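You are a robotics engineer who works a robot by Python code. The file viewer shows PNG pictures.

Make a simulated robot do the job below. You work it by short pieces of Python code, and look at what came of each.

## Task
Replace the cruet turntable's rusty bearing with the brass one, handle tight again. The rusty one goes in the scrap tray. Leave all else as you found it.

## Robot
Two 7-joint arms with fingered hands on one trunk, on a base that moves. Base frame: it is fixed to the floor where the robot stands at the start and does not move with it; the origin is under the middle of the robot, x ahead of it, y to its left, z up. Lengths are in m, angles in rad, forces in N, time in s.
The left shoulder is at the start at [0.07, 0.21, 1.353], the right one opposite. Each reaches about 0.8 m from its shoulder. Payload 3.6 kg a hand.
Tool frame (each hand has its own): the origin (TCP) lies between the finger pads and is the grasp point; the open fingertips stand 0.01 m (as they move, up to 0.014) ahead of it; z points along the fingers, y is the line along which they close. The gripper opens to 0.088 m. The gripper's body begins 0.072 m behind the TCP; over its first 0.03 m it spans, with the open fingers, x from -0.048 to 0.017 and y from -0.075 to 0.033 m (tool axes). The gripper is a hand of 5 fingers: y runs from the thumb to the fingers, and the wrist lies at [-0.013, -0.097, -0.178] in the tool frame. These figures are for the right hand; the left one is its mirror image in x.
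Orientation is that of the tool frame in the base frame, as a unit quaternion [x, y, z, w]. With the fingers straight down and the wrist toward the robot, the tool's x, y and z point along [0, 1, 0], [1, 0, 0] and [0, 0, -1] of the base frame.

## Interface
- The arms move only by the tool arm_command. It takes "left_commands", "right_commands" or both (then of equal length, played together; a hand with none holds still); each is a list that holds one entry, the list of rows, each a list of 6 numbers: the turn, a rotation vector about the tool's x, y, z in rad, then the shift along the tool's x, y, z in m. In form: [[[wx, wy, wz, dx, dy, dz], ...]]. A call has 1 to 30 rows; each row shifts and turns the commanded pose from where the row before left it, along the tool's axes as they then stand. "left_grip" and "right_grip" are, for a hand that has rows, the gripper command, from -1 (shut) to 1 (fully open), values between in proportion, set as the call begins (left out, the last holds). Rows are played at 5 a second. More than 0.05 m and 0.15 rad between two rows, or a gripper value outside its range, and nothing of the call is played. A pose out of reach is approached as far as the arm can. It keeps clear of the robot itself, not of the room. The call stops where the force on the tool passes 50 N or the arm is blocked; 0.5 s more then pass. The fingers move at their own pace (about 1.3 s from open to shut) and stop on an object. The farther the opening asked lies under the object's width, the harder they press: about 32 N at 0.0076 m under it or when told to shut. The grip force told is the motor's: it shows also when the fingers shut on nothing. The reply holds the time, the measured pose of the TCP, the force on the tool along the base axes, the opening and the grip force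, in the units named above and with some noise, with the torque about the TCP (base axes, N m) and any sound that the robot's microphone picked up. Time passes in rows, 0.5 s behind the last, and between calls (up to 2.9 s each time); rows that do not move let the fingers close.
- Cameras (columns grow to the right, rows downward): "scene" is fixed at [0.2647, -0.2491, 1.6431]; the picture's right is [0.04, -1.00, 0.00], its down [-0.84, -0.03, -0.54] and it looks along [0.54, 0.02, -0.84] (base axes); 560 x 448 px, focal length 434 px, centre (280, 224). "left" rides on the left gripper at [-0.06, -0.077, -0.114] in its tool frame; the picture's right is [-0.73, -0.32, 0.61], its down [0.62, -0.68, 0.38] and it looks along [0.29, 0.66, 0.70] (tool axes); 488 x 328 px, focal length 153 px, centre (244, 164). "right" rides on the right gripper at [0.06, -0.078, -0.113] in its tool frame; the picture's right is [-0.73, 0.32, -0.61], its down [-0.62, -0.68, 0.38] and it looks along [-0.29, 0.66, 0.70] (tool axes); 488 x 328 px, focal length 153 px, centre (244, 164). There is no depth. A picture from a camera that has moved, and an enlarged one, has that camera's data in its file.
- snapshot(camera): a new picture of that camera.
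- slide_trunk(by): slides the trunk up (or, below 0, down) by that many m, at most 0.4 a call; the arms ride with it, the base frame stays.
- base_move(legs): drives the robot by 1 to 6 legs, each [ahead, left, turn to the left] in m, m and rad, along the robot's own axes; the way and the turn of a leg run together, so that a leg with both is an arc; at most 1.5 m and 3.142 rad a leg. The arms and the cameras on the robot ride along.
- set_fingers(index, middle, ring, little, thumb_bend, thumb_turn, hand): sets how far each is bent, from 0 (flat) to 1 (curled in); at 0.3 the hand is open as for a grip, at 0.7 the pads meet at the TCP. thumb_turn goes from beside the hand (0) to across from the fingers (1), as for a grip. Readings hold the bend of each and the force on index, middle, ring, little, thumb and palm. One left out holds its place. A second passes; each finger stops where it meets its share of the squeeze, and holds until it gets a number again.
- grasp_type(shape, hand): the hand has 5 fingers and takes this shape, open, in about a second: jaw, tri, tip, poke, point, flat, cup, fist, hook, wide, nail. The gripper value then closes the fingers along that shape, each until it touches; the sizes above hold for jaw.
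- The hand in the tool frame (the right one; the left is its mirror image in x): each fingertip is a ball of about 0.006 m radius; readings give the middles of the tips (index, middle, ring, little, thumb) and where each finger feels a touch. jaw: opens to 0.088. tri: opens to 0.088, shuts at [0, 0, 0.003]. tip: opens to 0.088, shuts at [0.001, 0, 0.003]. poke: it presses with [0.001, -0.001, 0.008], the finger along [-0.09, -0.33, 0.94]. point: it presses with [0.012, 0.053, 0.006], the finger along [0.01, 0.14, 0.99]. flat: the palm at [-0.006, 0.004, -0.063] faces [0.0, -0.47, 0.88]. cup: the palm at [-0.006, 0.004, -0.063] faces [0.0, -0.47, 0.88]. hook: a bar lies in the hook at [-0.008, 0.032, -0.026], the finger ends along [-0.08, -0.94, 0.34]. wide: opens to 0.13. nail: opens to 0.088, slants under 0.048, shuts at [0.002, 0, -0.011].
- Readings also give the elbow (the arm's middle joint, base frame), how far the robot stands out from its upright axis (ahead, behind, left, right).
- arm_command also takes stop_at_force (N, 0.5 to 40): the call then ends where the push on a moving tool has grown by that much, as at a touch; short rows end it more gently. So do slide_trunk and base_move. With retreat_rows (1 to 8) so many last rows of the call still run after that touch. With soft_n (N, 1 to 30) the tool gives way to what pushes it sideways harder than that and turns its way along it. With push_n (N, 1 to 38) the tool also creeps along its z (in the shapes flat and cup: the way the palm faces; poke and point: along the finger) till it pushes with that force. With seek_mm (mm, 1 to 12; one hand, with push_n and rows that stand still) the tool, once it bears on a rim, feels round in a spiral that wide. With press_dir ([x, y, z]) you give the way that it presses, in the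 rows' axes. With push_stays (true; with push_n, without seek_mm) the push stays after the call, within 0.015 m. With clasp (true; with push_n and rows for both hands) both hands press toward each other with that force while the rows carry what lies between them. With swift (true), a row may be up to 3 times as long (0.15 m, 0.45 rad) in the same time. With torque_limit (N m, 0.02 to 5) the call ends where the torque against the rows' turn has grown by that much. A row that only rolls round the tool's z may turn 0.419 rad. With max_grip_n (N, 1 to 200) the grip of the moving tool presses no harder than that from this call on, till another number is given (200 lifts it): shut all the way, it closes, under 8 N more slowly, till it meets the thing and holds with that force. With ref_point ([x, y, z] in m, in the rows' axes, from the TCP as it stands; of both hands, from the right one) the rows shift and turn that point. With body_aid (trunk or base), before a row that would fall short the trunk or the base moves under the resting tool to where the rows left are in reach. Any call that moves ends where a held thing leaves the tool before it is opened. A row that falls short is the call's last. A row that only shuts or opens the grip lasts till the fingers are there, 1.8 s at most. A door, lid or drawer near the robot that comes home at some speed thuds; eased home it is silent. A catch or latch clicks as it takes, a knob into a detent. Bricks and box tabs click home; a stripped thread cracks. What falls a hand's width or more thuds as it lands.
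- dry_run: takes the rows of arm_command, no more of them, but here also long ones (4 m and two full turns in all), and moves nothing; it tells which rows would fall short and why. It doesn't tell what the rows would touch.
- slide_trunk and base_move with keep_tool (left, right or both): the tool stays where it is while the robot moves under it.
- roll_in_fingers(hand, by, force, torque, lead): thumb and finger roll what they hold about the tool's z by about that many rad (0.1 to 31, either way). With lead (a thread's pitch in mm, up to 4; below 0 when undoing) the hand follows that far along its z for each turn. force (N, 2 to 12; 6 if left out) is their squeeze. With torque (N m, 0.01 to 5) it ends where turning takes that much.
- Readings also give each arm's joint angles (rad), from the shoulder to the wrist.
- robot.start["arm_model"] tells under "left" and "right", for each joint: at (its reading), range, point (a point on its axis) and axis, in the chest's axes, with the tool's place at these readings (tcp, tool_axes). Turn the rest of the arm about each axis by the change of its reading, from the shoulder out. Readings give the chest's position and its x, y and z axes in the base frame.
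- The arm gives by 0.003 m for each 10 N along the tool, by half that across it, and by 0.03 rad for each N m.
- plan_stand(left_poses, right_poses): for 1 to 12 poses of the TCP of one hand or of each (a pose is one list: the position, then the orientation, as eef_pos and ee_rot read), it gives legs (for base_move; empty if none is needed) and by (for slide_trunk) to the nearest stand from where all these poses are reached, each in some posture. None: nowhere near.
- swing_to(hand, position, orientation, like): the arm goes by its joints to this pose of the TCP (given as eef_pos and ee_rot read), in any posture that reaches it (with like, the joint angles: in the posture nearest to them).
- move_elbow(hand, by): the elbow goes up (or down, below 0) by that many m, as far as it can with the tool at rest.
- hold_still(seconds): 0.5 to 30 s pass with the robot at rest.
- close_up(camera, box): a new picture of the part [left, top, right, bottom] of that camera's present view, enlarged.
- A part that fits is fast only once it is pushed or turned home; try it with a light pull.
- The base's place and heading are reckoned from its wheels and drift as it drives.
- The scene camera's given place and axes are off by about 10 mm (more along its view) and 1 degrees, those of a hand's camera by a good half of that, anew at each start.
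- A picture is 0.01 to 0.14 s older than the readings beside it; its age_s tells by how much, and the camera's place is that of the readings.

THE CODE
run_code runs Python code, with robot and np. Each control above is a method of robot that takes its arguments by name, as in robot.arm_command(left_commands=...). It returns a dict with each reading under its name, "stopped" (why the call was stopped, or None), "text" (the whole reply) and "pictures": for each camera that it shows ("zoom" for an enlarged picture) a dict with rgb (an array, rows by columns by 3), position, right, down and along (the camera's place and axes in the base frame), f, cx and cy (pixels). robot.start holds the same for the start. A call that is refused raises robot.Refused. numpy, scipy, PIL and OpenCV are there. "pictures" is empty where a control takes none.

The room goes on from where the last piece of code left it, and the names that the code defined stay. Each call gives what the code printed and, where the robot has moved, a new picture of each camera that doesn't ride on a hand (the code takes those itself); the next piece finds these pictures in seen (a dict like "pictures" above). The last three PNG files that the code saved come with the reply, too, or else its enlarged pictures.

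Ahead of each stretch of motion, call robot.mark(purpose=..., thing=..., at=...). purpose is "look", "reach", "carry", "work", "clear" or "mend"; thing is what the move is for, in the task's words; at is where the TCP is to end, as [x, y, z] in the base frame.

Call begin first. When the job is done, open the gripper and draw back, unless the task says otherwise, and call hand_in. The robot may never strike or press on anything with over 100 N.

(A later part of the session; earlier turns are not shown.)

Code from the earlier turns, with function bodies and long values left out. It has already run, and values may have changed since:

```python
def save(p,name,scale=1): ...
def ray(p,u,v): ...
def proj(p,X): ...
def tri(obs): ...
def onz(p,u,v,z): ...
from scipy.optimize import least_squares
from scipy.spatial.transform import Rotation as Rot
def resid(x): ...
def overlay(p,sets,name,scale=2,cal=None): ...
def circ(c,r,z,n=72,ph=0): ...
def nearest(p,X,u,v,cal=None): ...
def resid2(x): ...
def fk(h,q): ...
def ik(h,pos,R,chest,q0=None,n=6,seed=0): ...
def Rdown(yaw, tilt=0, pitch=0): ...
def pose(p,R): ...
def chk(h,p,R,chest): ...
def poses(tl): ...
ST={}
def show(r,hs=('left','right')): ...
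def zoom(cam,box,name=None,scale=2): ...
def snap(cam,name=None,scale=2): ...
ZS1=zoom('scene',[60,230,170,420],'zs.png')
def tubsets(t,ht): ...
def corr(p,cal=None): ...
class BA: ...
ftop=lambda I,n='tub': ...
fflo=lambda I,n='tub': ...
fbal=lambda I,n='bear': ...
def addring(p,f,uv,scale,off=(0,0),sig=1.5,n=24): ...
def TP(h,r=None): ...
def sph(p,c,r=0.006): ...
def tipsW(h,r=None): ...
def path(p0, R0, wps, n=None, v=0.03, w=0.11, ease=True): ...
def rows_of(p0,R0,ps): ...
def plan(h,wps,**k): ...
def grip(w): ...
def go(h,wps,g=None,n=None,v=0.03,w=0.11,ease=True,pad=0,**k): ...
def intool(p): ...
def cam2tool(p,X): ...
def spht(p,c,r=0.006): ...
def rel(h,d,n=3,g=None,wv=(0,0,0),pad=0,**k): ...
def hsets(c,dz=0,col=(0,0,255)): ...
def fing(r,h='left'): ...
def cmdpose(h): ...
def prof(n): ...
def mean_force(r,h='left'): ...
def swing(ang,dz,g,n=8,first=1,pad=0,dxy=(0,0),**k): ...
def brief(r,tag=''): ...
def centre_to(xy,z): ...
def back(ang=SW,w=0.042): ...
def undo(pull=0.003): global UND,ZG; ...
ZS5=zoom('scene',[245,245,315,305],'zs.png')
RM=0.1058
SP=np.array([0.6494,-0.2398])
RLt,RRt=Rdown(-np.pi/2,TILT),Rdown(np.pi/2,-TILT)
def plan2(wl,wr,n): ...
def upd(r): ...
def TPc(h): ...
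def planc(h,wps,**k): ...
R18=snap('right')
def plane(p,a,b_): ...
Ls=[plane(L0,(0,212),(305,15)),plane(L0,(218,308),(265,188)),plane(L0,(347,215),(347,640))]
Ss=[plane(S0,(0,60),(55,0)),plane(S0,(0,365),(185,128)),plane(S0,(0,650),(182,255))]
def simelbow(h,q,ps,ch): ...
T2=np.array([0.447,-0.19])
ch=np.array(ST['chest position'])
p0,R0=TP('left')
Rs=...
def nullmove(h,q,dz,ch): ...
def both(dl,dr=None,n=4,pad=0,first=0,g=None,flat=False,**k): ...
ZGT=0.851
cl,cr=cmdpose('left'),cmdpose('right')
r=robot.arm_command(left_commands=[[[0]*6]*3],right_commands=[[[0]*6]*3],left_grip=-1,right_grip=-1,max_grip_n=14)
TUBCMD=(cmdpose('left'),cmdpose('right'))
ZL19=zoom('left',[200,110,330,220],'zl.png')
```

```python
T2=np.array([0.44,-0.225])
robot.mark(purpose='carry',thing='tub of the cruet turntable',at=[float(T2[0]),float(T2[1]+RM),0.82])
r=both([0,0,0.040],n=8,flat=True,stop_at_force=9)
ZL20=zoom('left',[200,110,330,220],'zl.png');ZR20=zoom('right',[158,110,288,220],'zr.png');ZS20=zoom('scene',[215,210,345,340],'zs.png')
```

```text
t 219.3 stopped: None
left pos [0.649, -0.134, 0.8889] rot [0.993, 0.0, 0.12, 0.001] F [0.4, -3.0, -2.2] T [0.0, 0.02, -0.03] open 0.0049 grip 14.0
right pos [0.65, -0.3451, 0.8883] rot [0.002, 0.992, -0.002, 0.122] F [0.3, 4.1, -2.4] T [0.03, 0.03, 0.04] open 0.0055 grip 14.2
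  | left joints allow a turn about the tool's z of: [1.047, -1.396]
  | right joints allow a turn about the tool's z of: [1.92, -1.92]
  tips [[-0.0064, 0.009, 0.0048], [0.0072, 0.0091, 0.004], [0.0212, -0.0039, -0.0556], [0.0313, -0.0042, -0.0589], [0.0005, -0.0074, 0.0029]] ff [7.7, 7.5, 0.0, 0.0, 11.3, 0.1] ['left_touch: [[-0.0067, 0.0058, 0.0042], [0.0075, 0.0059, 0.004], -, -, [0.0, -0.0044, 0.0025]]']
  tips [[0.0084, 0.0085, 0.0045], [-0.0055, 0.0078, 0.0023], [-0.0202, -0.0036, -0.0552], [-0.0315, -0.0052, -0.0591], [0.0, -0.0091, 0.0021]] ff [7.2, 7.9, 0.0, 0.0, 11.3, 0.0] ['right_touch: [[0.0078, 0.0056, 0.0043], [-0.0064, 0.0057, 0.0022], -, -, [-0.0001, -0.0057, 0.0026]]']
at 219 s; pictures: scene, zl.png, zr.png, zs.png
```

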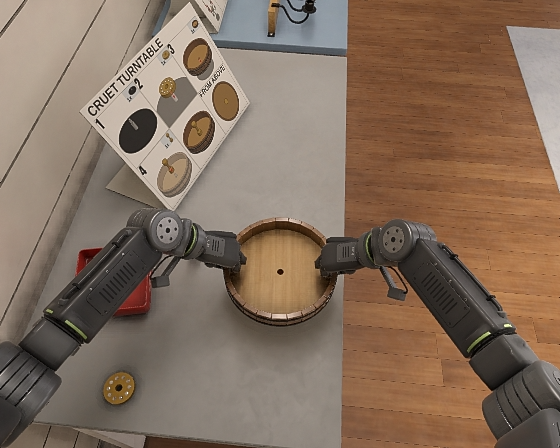

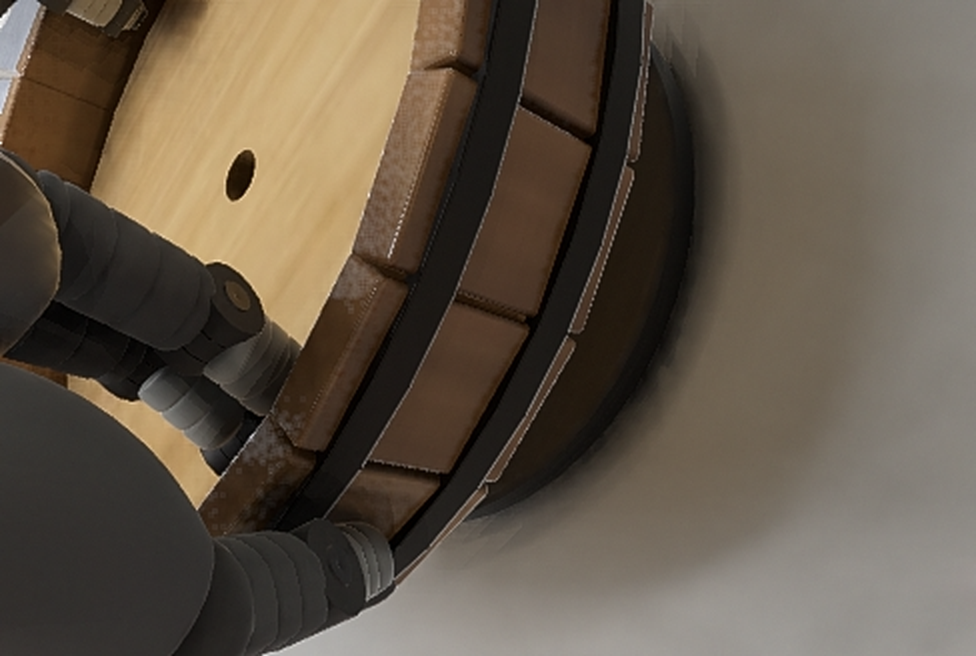

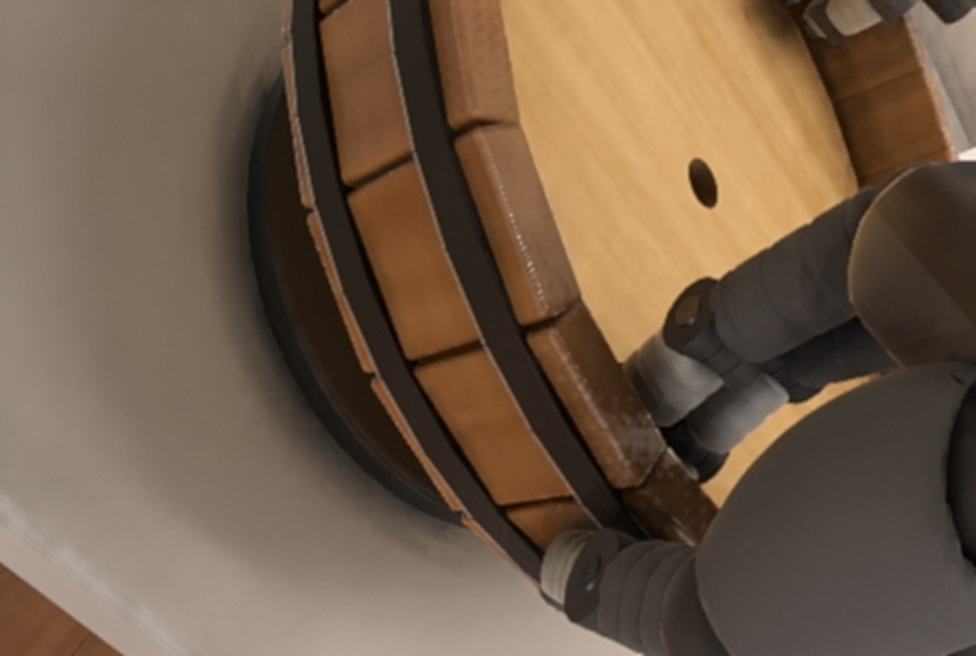

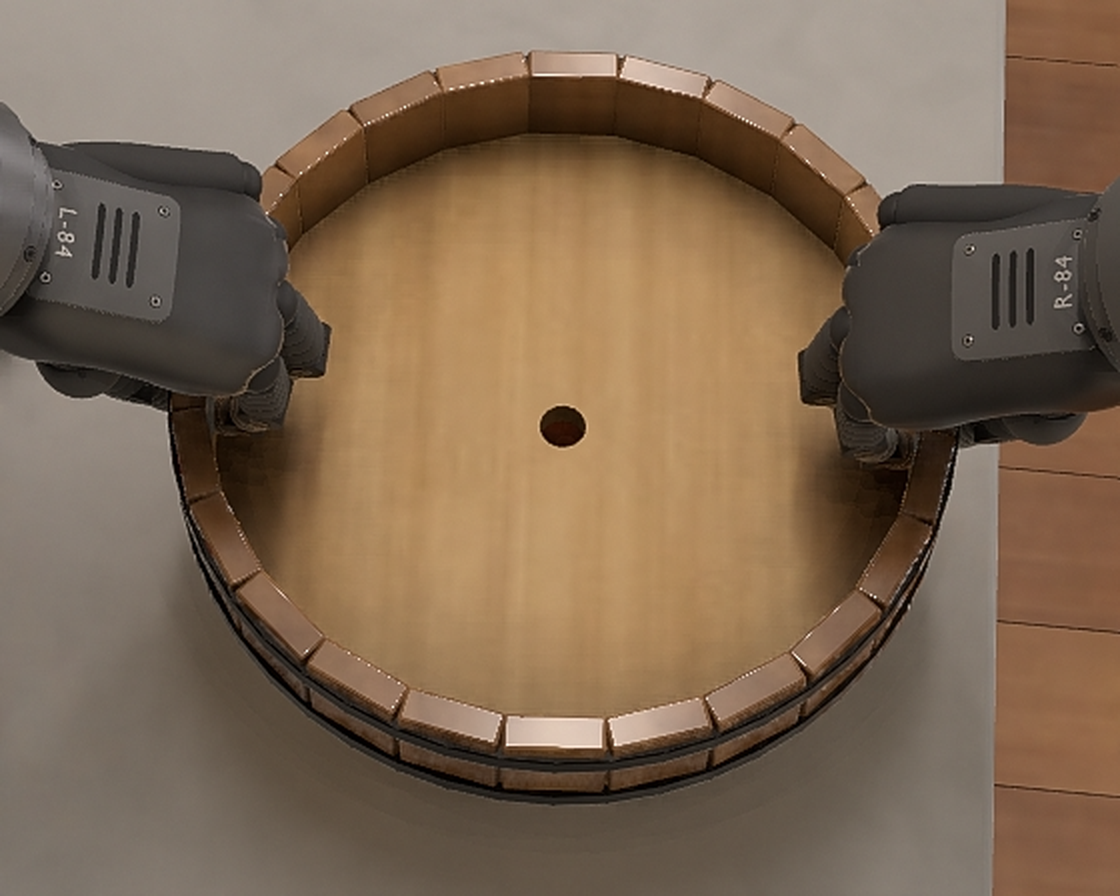

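```python
ZT=0.797
for p,pts in((ZL20,[(694,200),(655,375),(565,480)]),(ZR20,[(247,200),(285,365),(400,493)])):
    print('base R',[np.linalg.norm(onz(corr(p),u/2,v/2,ZT)[:2]-SP).round(4) for u,v in pts])
def zatR(p,u,v,R,c=SP):
    o,d=ray(corr(p),u/2,v/2);a=d[:2]@d[:2];b2=(o[:2]-c)@d[:2];cc=(o[:2]-c)@(o[:2]-c)-R*R;s_=(-b2-np.sqrt(b2*b2-a*cc))/a;return (o+s_*d)[2].round(4)
print('tub bottom z',[zatR(ZL19,u,v,0.1105) for u,v in[(636,160),(580,335),(487,487)]])
def carry2(offs,n=None,v=0.025,**k):
    a={}
    for h,R in (('left',RLt),('right',RRt)):
        a[h+'_commands']=[rows_of(np.zeros(3),R,path(np.zeros(3),R,[(o,R) for o in offs],n=n,v=v))]
    d=robot.dry_run(**a)['text'];assert d.startswith('every row'),d
    r=robot.arm_command(**a,**k);show(r);fing(r,'left');fing(r,'right');print(r['left_elbow'],r['right_elbow']);return r
D=T2-SP
r=carry2([[-0.001,0,0.012],[D[0]*0.3,D[1]*0.3,0.016],[D[0]*0.85,D[1]*0.85,0.0],[D[0],D[1],-0.03],[D[0],D[1],-0.048]],v=0.02)
ZS21=zoom('scene',[200,220,360,448],'zs.png');L21=snap('left','l.png');R21=snap('right','r.png')
```

```text
base R [np.float64(0.076), np.float64(0.079), np.float64(0.0791)]
base R [np.float64(0.0794), np.float64(0.0793), np.float64(0.0779)]
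tub bottom z [np.float64(0.8264), np.float64(0.8257), np.float64(0.8262)]
t 223.1 stopped: None
left pos [0.4391, -0.1187, 0.8422] rot [0.993, 0.0, 0.121, 0.001] F [0.7, -5.0, -2.9] T [-0.04, -0.01, 0.01] open 0.0047 grip 14.4
right pos [0.4407, -0.3293, 0.842] rot [0.002, 0.992, 0.0, 0.126] F [0.4, 4.7, -2.1] T [0.03, 0.0, 0.01] open 0.0051 grip 14.0
  | left joints allow a turn about the tool's z of: [3.316, -1.222]
  | right joints allow a turn about the tool's z of: [1.396, -3.142]
  tips [[-0.0083, 0.0093, 0.0041], [0.0078, 0.0092, 0.0042], [0.0212, -0.0039, -0.0556], [0.0313, -0.0042, -0.0589], [0.0005, -0.0074, 0.0029]] ff [8.1, 8.1, 0.0, 0.0, 11.5, 0.0] ['left_touch: [[-0.0092, 0.006, 0.0038], [0.0085, 0.0062, 0.0042], -, -, [0.0003, -0.004, 0.0028]]']
  tips [[0.0068, 0.008, 0.0042], [-0.0055, 0.0078, 0.0023], [-0.0202, -0.0036, -0.0552], [-0.0315, -0.0052, -0.0591], [0.0006, -0.0094, 0.0022]] ff [7.5, 8.0, 0.1, 0.0, 10.9, 0.0] ['right_touch: [[0.0073, 0.0052, 0.0042], [-0.0077, 0.0049, 0.0041], -, -, [0.0012, -0.005, 0.0022]]']
[0.1843, 0.162, 1.0776] [0.2206, -0.6182, 1.1365]
at 223 s; pictures: scene, zs.png, l.png, r.png
```

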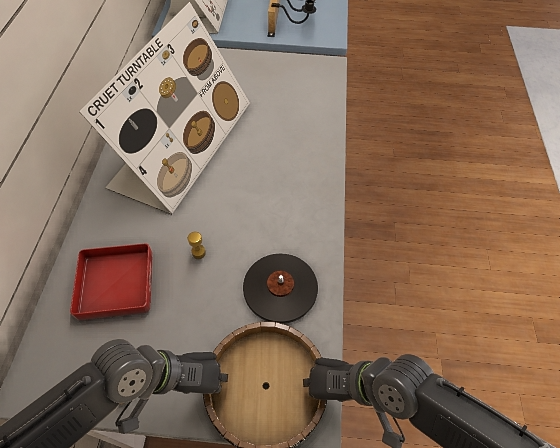

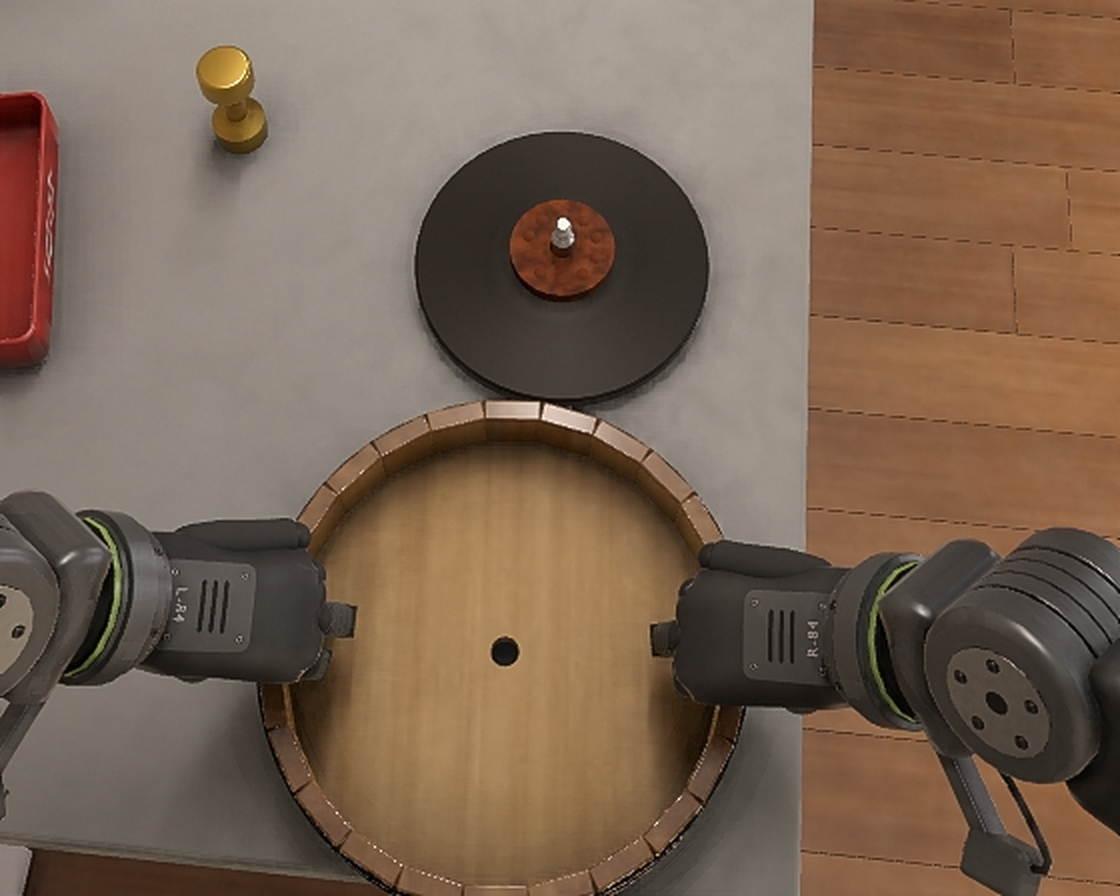

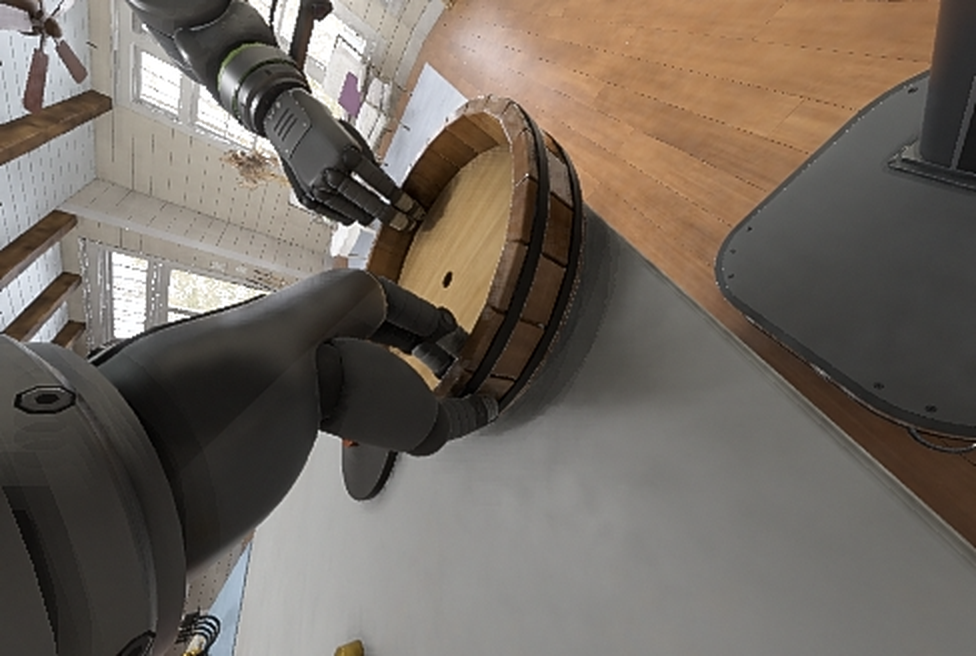

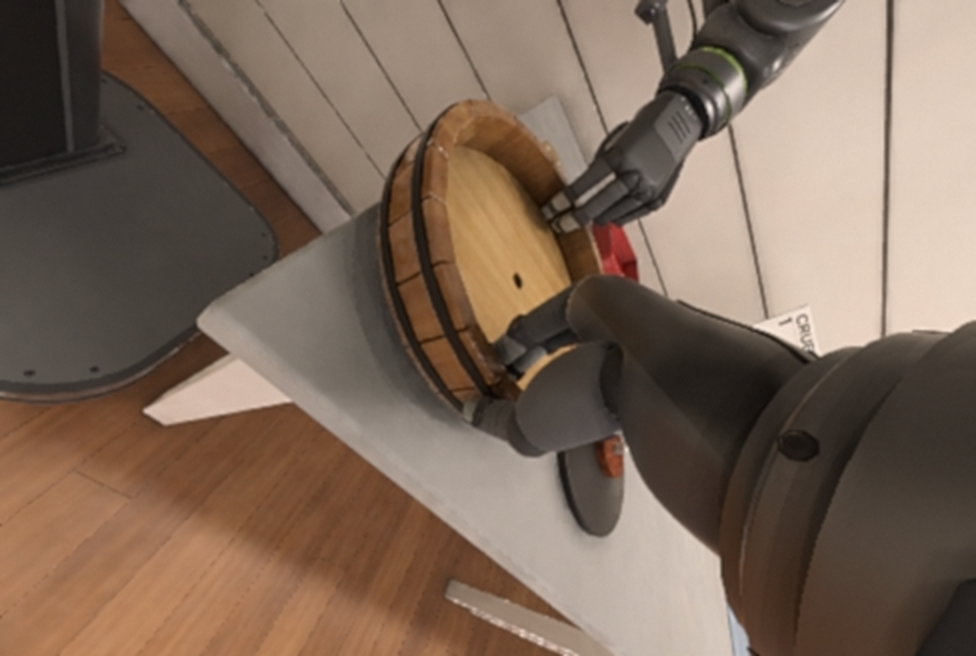

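```python
r=both([0,0,-0.028],n=10,flat=True,stop_at_force=3.5);print(cmdpose('left'),cmdpose('right'))
ZS22=zoom('scene',[240,248,322,326],'zs.png');ZR22=zoom('right',[262,195,330,275],'zr.png');ZR22['pid']='R22';ZL22=zoom('left',[200,80,330,230],'zl.png');ZL22['pid']='L22'
```

```text
t 225.4 stopped: stopped in row 9 (right hand): the force on the tool changed by as much as was asked; the commanded pose now lies on the row's line, as far along as the tool got
left pos [0.4381, -0.1186, 0.8227] rot [0.993, 0.0, 0.122, 0.001] F [1.0, -2.5, -0.9] T [0.0, -0.02, -0.02] open 0.0046 grip 14.2
right pos [0.4397, -0.3284, 0.8234] rot [0.002, 0.992, 0.0, 0.127] F [-0.2, 3.5, 0.0] T [0.07, 0.02, 0.0] open 0.0044 grip 13.5
  | left joints allow a turn about the tool's z of: [3.316, -1.222]
  | right joints allow a turn about the tool's z of: [1.396, -3.142]
  | stopped in row 9 (right hand): the force on the tool changed by as much as was asked; the commanded pose now lies on the row's line, as far along as the tool got
  tips [[-0.0071, 0.0088, 0.0028], [0.0078, 0.0092, 0.0042], [0.0212, -0.0039, -0.0556], [0.0313, -0.0042, -0.0589], [0.0005, -0.0074, 0.0029]] ff [8.7, 7.4, 0.0, 0.0, 13.6, 0.1] ['left_touch: [[-0.0085, 0.0057, 0.0028], [0.0077, 0.0055, 0.0027], -, -, [-0.0002, -0.0048, 0.0024]]']
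  tips [[0.0082, 0.0084, 0.0041], [-0.0089, 0.0084, 0.0045], [-0.0202, -0.0036, -0.0552], [-0.0315, -0.0052, -0.0591], [0.0004, -0.0098, 0.0023]] ff [7.9, 7.0, 0.0, 0.0, 11.6, 0.1] ['right_touch: [[0.0082, 0.0034, 0.0046], [-0.0083, 0.0058, 0.0041], -, -, [-0.001, -0.0049, 0.0024]]']
[ 0.4396 -0.1189  0.8221] [ 0.4399 -0.331   0.8228]
at 225 s; pictures: scene, zs.png, zr.png, zl.png
```

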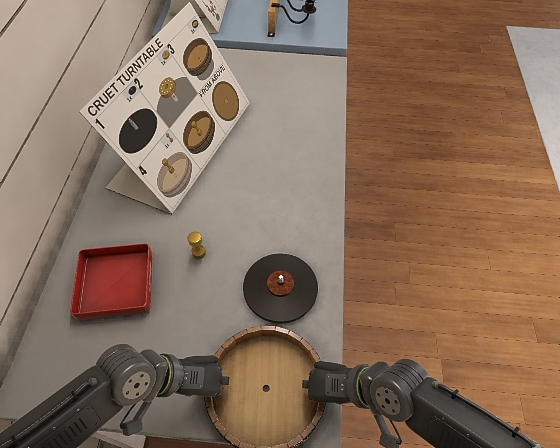

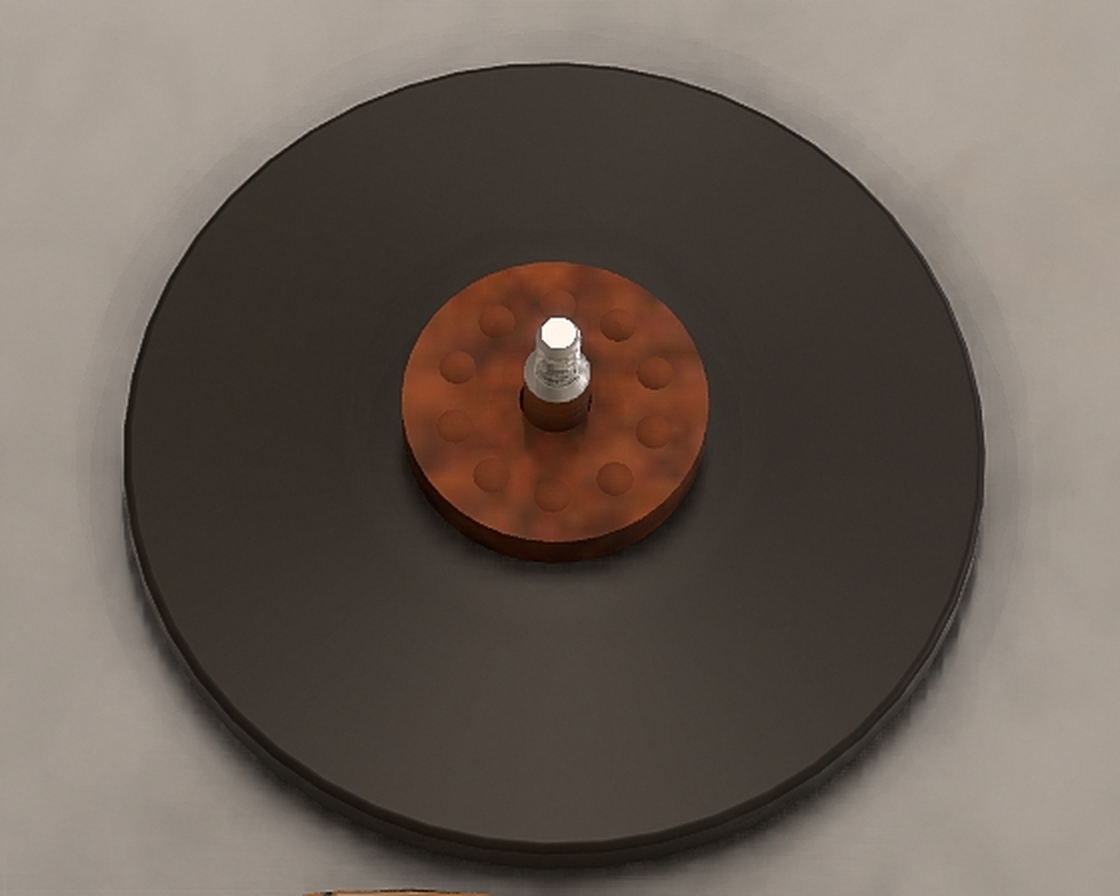

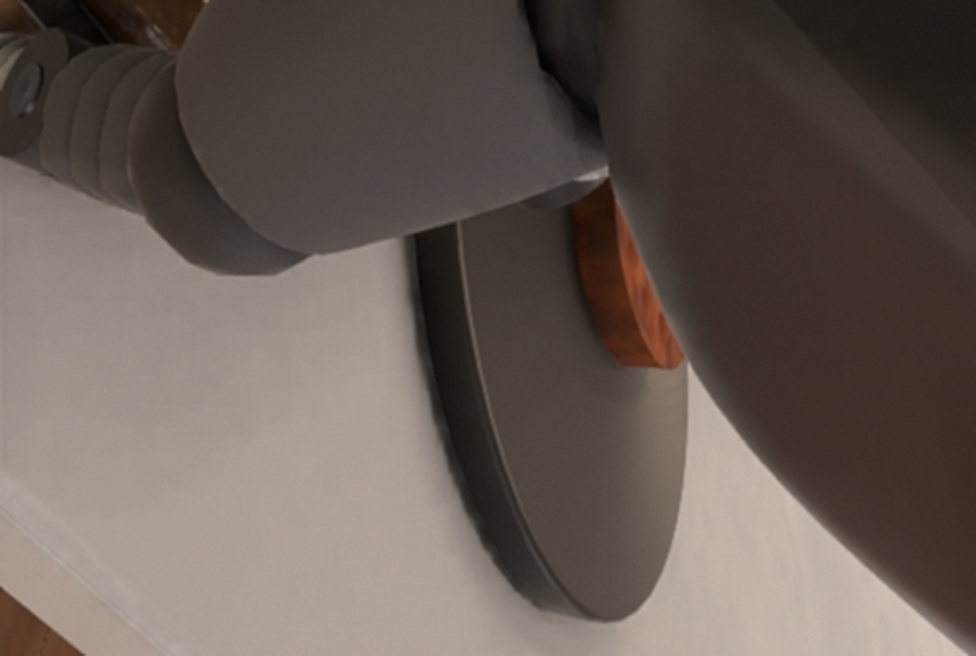

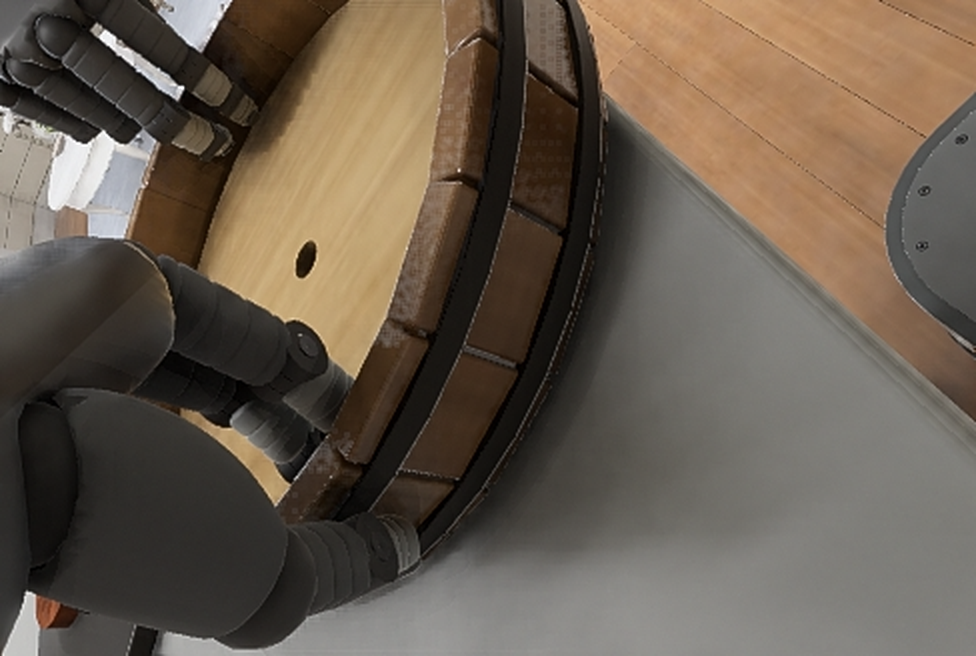

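```python
TUBSET=(cmdpose('left'),cmdpose('right'))
ax=onz(corr(ZS5),571.5/2,531/2,0.8356);print('axis by scene',ax)
def zonaxis(p,u,v,c):
    o,d=ray(corr(p),u/2,v/2);s_=((c[:2]-o[:2])@d[:2])/(d[:2]@d[:2]);return (o+s_*d).round(4)
print('stud top',zonaxis(ZS22,558,333,ax),zonaxis(ZS5,572.5,477,ax))
print('bearing top',zatR(ZS22,553,542,0.0277,ax[:2]),'bottom',zatR(ZS22,553,563,0.0277,ax[:2]))
for z in (0.8245,):
    P=np.array([onz(corr(ZS22),u/2,v/2,z) for u,v in[(402,405),(709,405),(556,261),(553,542)]]);print(P,np.linalg.norm(P[0]-P[1]),np.linalg.norm(P[2]-P[3]))
overlay(ZR22,[(circ(SP,0.078,0.8125),(0,255,0),'loop'),(circ(SP,0.078,0.797),(0,255,255),'loop'),(circ(SP,0.0277,0.8125),(0,0,255),'loop'),(circ(SP,0.0277,0.8245),(0,0,255),'loop')],'zr.png')
overlay(ZS22,[(circ(ax,0.078,0.8125),(0,255,0),'loop'),(circ(ax,0.078,0.797),(0,255,255),'loop'),(circ(ax,0.0277,0.8125),(0,0,255),'loop'),(circ(ax,0.0277,0.8245),(0,0,255),'loop')],'zs.png')
ZS23=zoom('scene',[85,355,155,420],'zb.png')
print('tray',[onz(corr(ZS1),u/2,v/2,0.826).round(3) for u,v in[(377,95),(702,62),(688,362),(330,398)]])
ch=np.array(ST['chest position']);q=ST['left_joint angles'];p0,R0=TP('left')
RB=Rdown(-0.5);TR=np.array([0.635,0.095]);BR=np.array([0.426,0.048])
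for yt,yb in ((0,0),(0.2,0.3),(-0.2,-0.3)):
    seq=[[([0.45,-0.12,0.88],RLt),([0.58,-0.19,0.885],Rdown(-0.9,.1)),([*SP,0.86],RB),([*SP,0.823],RB)],[([*SP,0.885],RB),([*TR,0.87],Rdown(yt)),([*TR,0.812],Rdown(yt))],[([*TR,0.86],Rdown(yt)),([*BR,0.85],Rdown(yb)),([*BR,0.807],Rdown(yb))],[([*BR,0.87],Rdown(yb)),([*SP,0.88],RB),([*SP,0.823],RB)]]
    qq=q;pp,RR=p0,R0;print(yt,yb)
    for w_ in seq:
        e,qq=simelbow('left',qq,path(pp,RR,w_,n=8),ch);pp,RR=np.array(w_[-1][0]),w_[-1][1];print('  ',e[e[:,1].argmax()],qq)
```

```text
axis by scene [ 0.649  -0.2399  0.8356]
stud top [ 0.649  -0.2398  0.8524] [ 0.649  -0.2398  0.8525]
bearing top 0.824 bottom 0.8147
[[ 0.6466 -0.2118  0.8245]
 [ 0.6497 -0.2678  0.8245]
 [ 0.6775 -0.2385  0.8245]
 [ 0.6211 -0.2407  0.8245]] 0.056181644492622675 0.05644287088211572
tray [array([0.702, 0.202, 0.826]), array([0.728, 0.056, 0.826]), array([0.58 , 0.03 , 0.826]), array([0.556, 0.177, 0.826])]
0 0
   [0.1916 0.1663 1.079 ] [ 0.463  -0.2101 -0.4275  0.8367  0.0431 -0.6987 -0.0456]
   [0.2469 0.0987 1.062 ] [ 0.2027  0.2353 -0.0438  1.2143  0.2761 -0.7734 -0.0589]
   [0.244  0.0958 1.0605] [-0.4938  0.1724 -0.0007  1.876   0.1043 -0.7353  0.0784]
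   [0.0452 0.084  1.0726] [ 0.4606 -0.2154 -0.4145  0.8367  0.037  -0.699  -0.0551]
0.2 0.3
   [0.1916 0.1663 1.079 ] [ 0.463  -0.2101 -0.4275  0.8367  0.0431 -0.6987 -0.0456]
   [0.2452 0.0777 1.0566] [ 0.1941  0.1602  0.004   1.2369  0.0353 -0.8001  0.1994]
   [0.2433 0.0715 1.0549] [-0.4891  0.0143  0.0301  1.8837 -0.2091 -0.7833  0.3898]
   [0.0427 0.0407 1.067 ] [ 0.4654 -0.2052 -0.4396  0.8367  0.0487 -0.6985 -0.0367]
-0.2 -0.3
   [0.1916 0.1663 1.079 ] [ 0.463  -0.2101 -0.4275  0.8367  0.0431 -0.6987 -0.0456]
   [0.2519 0.1174 1.0694] [ 0.2295  0.3025 -0.0927  1.1678  0.5222 -0.7686 -0.3368]
   [0.1522 0.1253 1.0596] [-0.4707  0.3351 -0.047   1.8436  0.4315 -0.7145 -0.2462]
   [0.0561 0.1256 1.0811] [ 0.4566 -0.2245 -0.3925  0.8367  0.0266 -0.6993 -0.0712]
at 225 s; pictures: scene, zr.png, zs.png, zb.png
```

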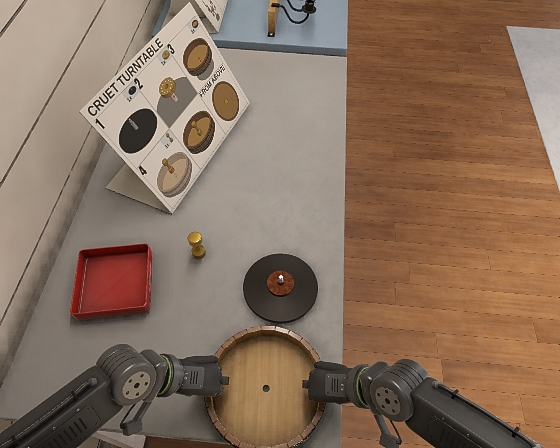

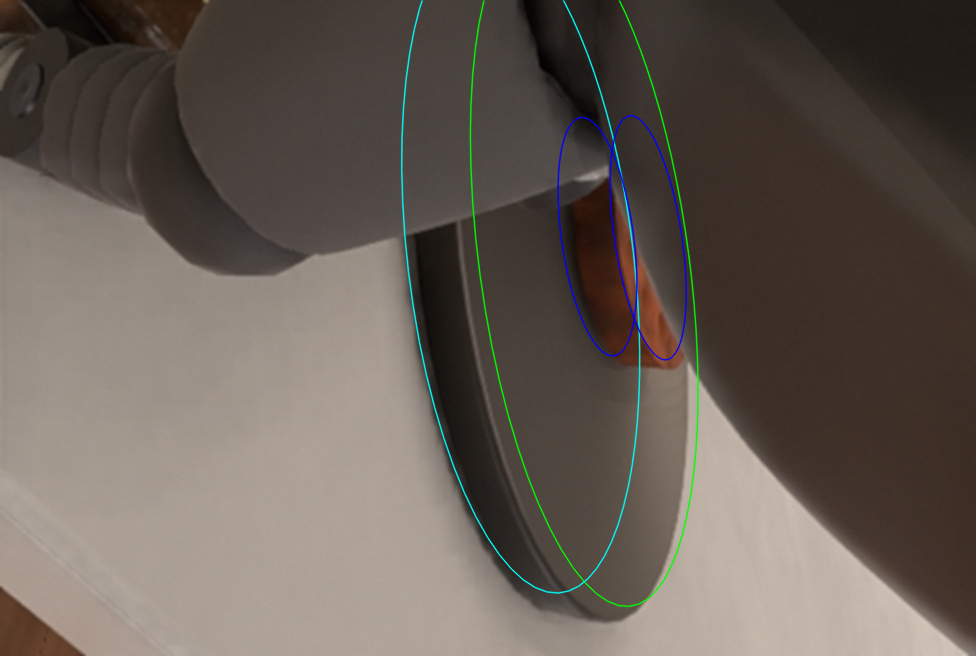

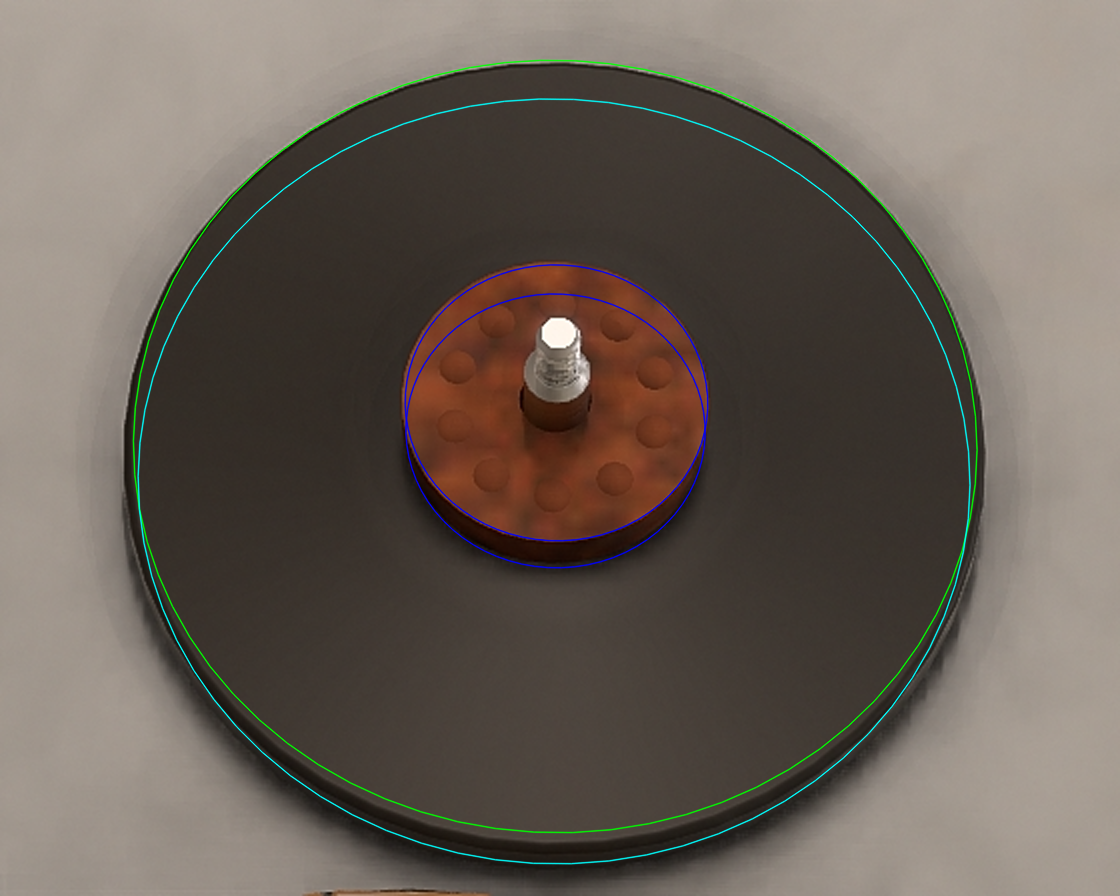

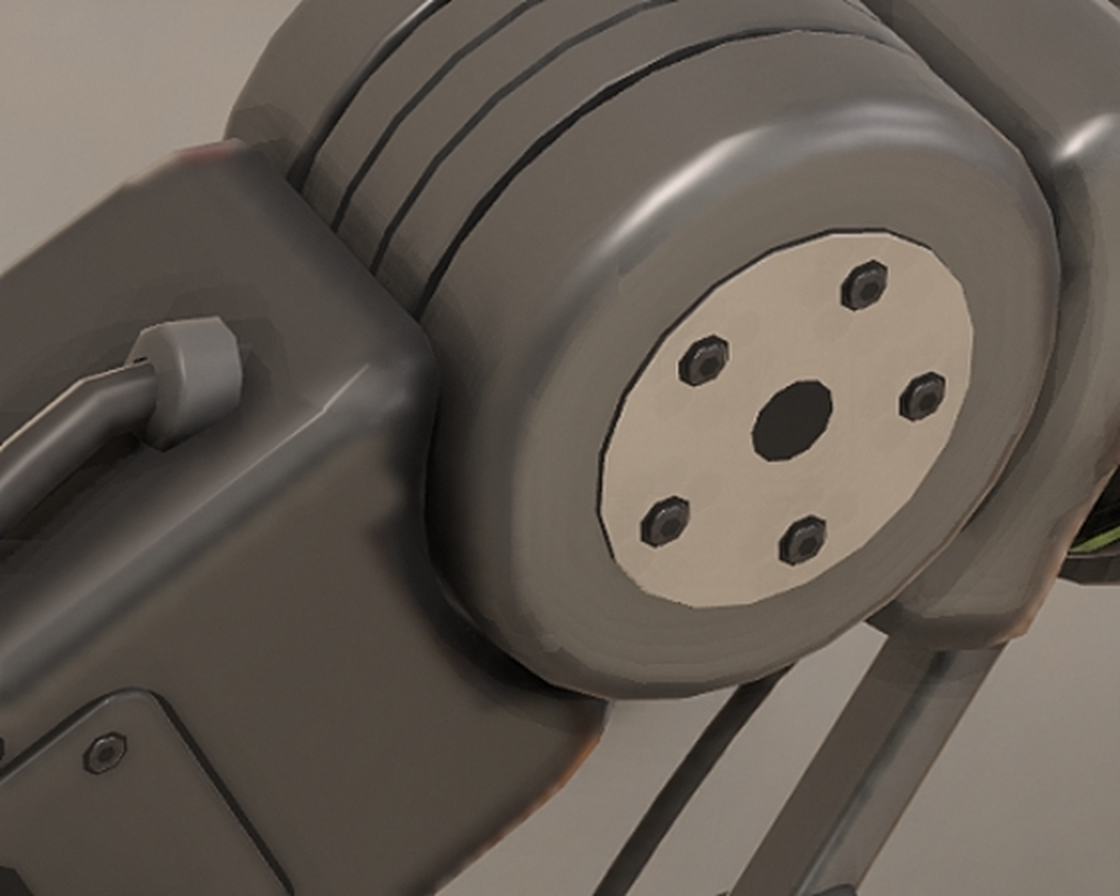

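```python
SP=np.array([0.6492,-0.2398])
def goc(h,wps,g=None,n=None,v=0.03,w=0.11,lead=0,pad=0,**k):
    rows=[[0,0,0,0,0,-0.0002]]*lead+planc(h,wps,n=n,v=v,w=w)+[[0]*6]*pad
    a={h+'_commands':[rows]};d=robot.dry_run(**a)['text'];assert d.startswith('every row'),d
    if g is not None:a[h+'_grip']=g
    r=robot.arm_command(**a,**k);show(r,(h,));print('  cmd',cmdpose(h),'elbow',r[h+'_elbow'],'rot err',Rot.from_matrix(TP(h)[1]@wps[-1][1].T).as_rotvec().round(4));return r
robot.mark(purpose='reach',thing='rusty bearing',at=[*map(float,SP),0.823])
c=cmdpose('left')
r=goc('left',[([c[0]+0.002,c[1],0.86],RLt),([0.50,-0.145,0.885],Rdown(-1.25,.18)),([0.61,-0.215,0.885],Rdown(-0.65,.04)),([*SP,0.866],RB),([*SP,0.846],RB)],g=grip(0.072),lead=3,v=0.025);fing(r)
ZL24=zoom('left',[205,160,335,262]);ZL24['pid']='L24'
def bsets(c,z,col=(0,255,0)): return [(circ(c,0.028,z),col,'loop'),(circ(c,0.028,z-0.01),col,'loop'),(circ(c,0.0068,z),col,'loop')]
overlay(ZL24,bsets(SP,0.8245)+[(circ(SP,0.003,0.8525),(255,0,0),'loop')],'zl.png',3)
print(cam2tool(ZL24,[[*SP,0.8245]]))
```

```text
t 231.4 stopped: None
left pos [0.6483, -0.2398, 0.8487] rot [0.861, 0.509, 0.0, -0.001] F [0.3, 0.3, 0.9] T [0.0, -0.01, 0.01] open 0.0724 grip 0.1
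  | left joints allow a turn about the tool's z of: [0.873, -0.349]
  cmd [ 0.649  -0.2397  0.8476] elbow [0.3335, -0.0137, 1.0942] rot err [ 0.0017  0.001  -0.003 ]
  tips [[-0.0078, 0.0424, 0.0035], [0.0085, 0.0419, 0.0031], [0.0213, -0.0061, -0.0461], [0.0306, -0.0068, -0.0525], [-0.001, -0.043, 0.0021]] ff [0.0, 0.0, 0.1, 0.1, 0.0, 0.0] []
[[-0.0001  0.0019  0.0241]]
at 231 s; pictures: scene, zl.png
```

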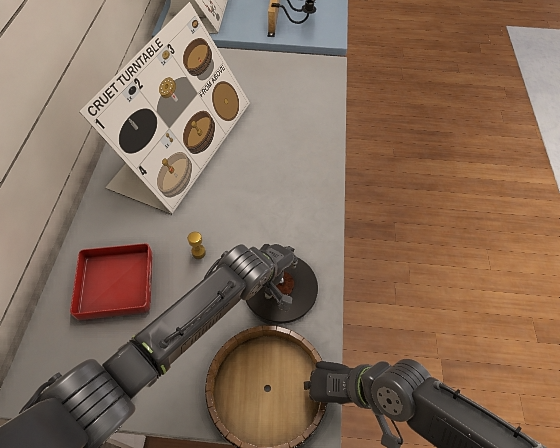

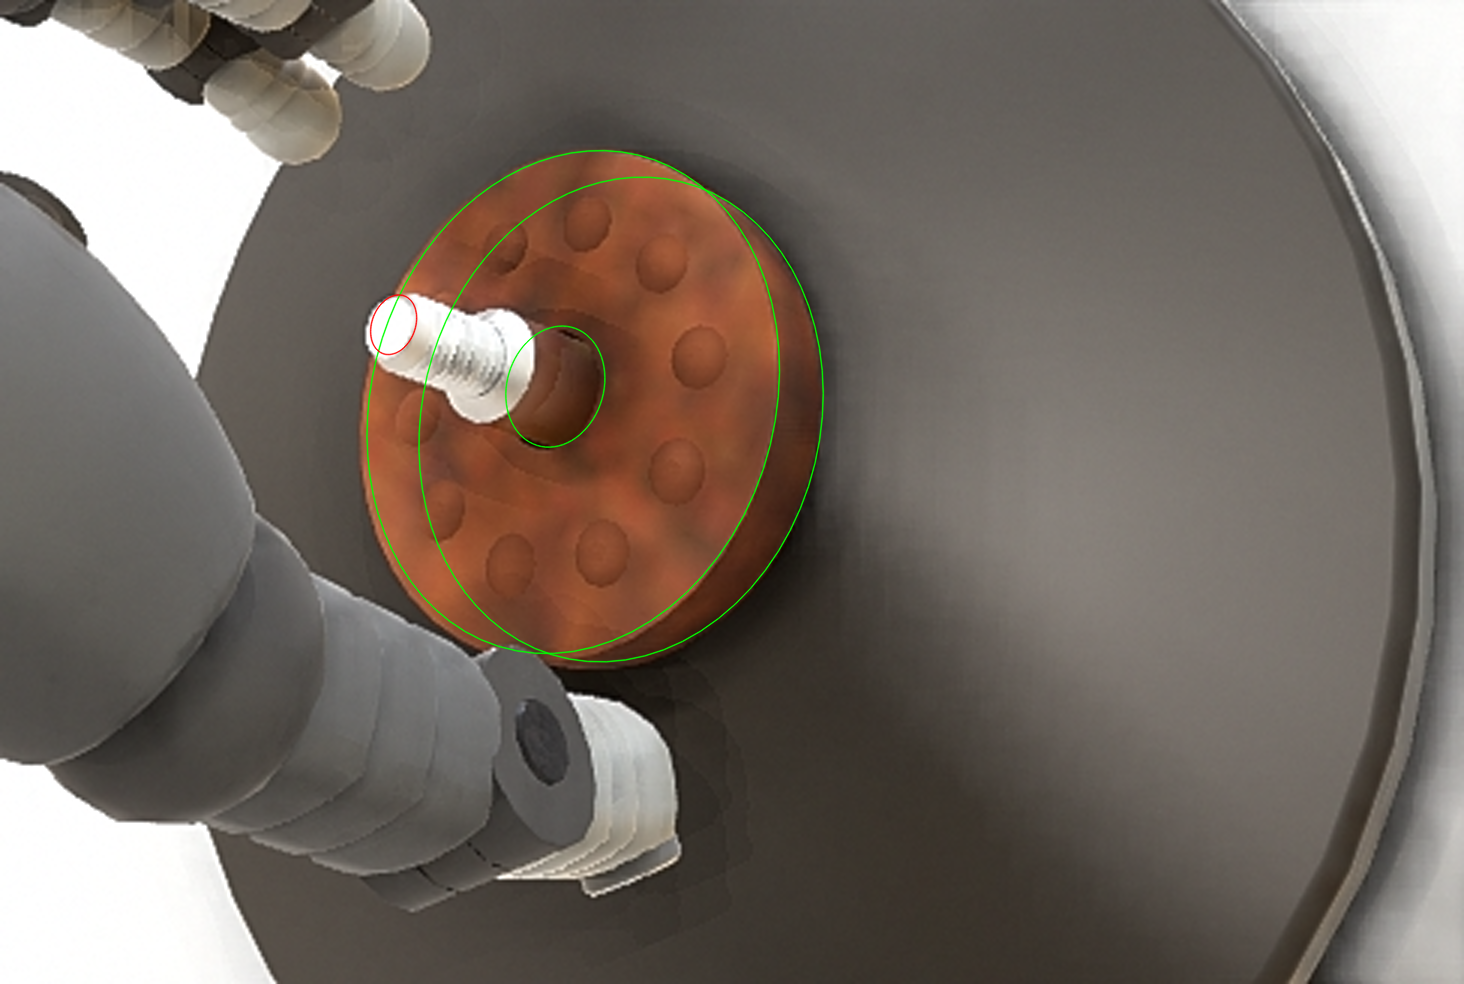

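```python
r=robot.arm_command(left_commands=[[[0,0,0,0,0.0002,0.005]]*5],left_grip=grip(0.066),stop_at_force=3);show(r,('left',));fing(r)
r=robot.arm_command(left_commands=[[[0]*6]*3],left_grip=-1,max_grip_n=10);show(r,('left',));fing(r)
BCMD=cmdpose('left');print(BCMD)
ZL25=zoom('left',[205,160,305,245]);ZL25['pid']='L25';overlay(ZL25,bsets(SP,0.8245),'zl.png',3)
```

```text
t 233.5 stopped: stopped in row 5 (left hand): the force on the tool changed by as much as was asked; the commanded pose now lies on the row's line, as far along as the tool got
left pos [0.65, -0.2405, 0.8261] rot [0.861, 0.509, 0.002, 0.001] F [0.3, 0.2, 2.2] T [-0.01, -0.05, 0.01] open 0.0684 grip 0.1
  | left joints allow a turn about the tool's z of: [0.524, -0.524]
  | stopped in row 5 (left hand): the force on the tool changed by as much as was asked; the commanded pose now lies on the row's line, as far along as the tool got
  tips [[-0.0071, 0.0391, 0.0051], [0.0071, 0.0391, 0.003], [0.0213, -0.0061, -0.0461], [0.0305, -0.0058, -0.0526], [0.0, -0.0398, 0.0039]] ff [0.0, 1.0, 0.0, 0.1, 0.1, 0.0] ['left_touch: [-, [0.0068, 0.0397, 0.01], -, -, -]']
t 234.7 stopped: None
left pos [0.65, -0.2403, 0.8265] rot [0.861, 0.509, 0.002, 0.002] F [1.2, -0.9, 2.6] T [-0.02, -0.12, -0.02] open 0.0555 grip 0.1
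  | left joints allow a turn about the tool's z of: [0.524, -0.524]
  tips [[-0.0074, 0.0294, 0.0035], [0.0076, 0.0294, 0.0032], [0.0213, -0.0061, -0.0461], [0.0305, -0.0058, -0.0526], [-0.0001, -0.0361, 0.003]] ff [1.0, 2.5, 0.0, 0.0, 0.1, 0.0] ['left_mean force: [0.75, -0.25, 2.47]', 'left_touch: [[-0.0091, 0.0307, 0.0083], [0.0097, 0.0291, 0.0088], -, -, -]']
[ 0.6504 -0.2405  0.8238]
at 235 s; pictures: scene, zl.png
```

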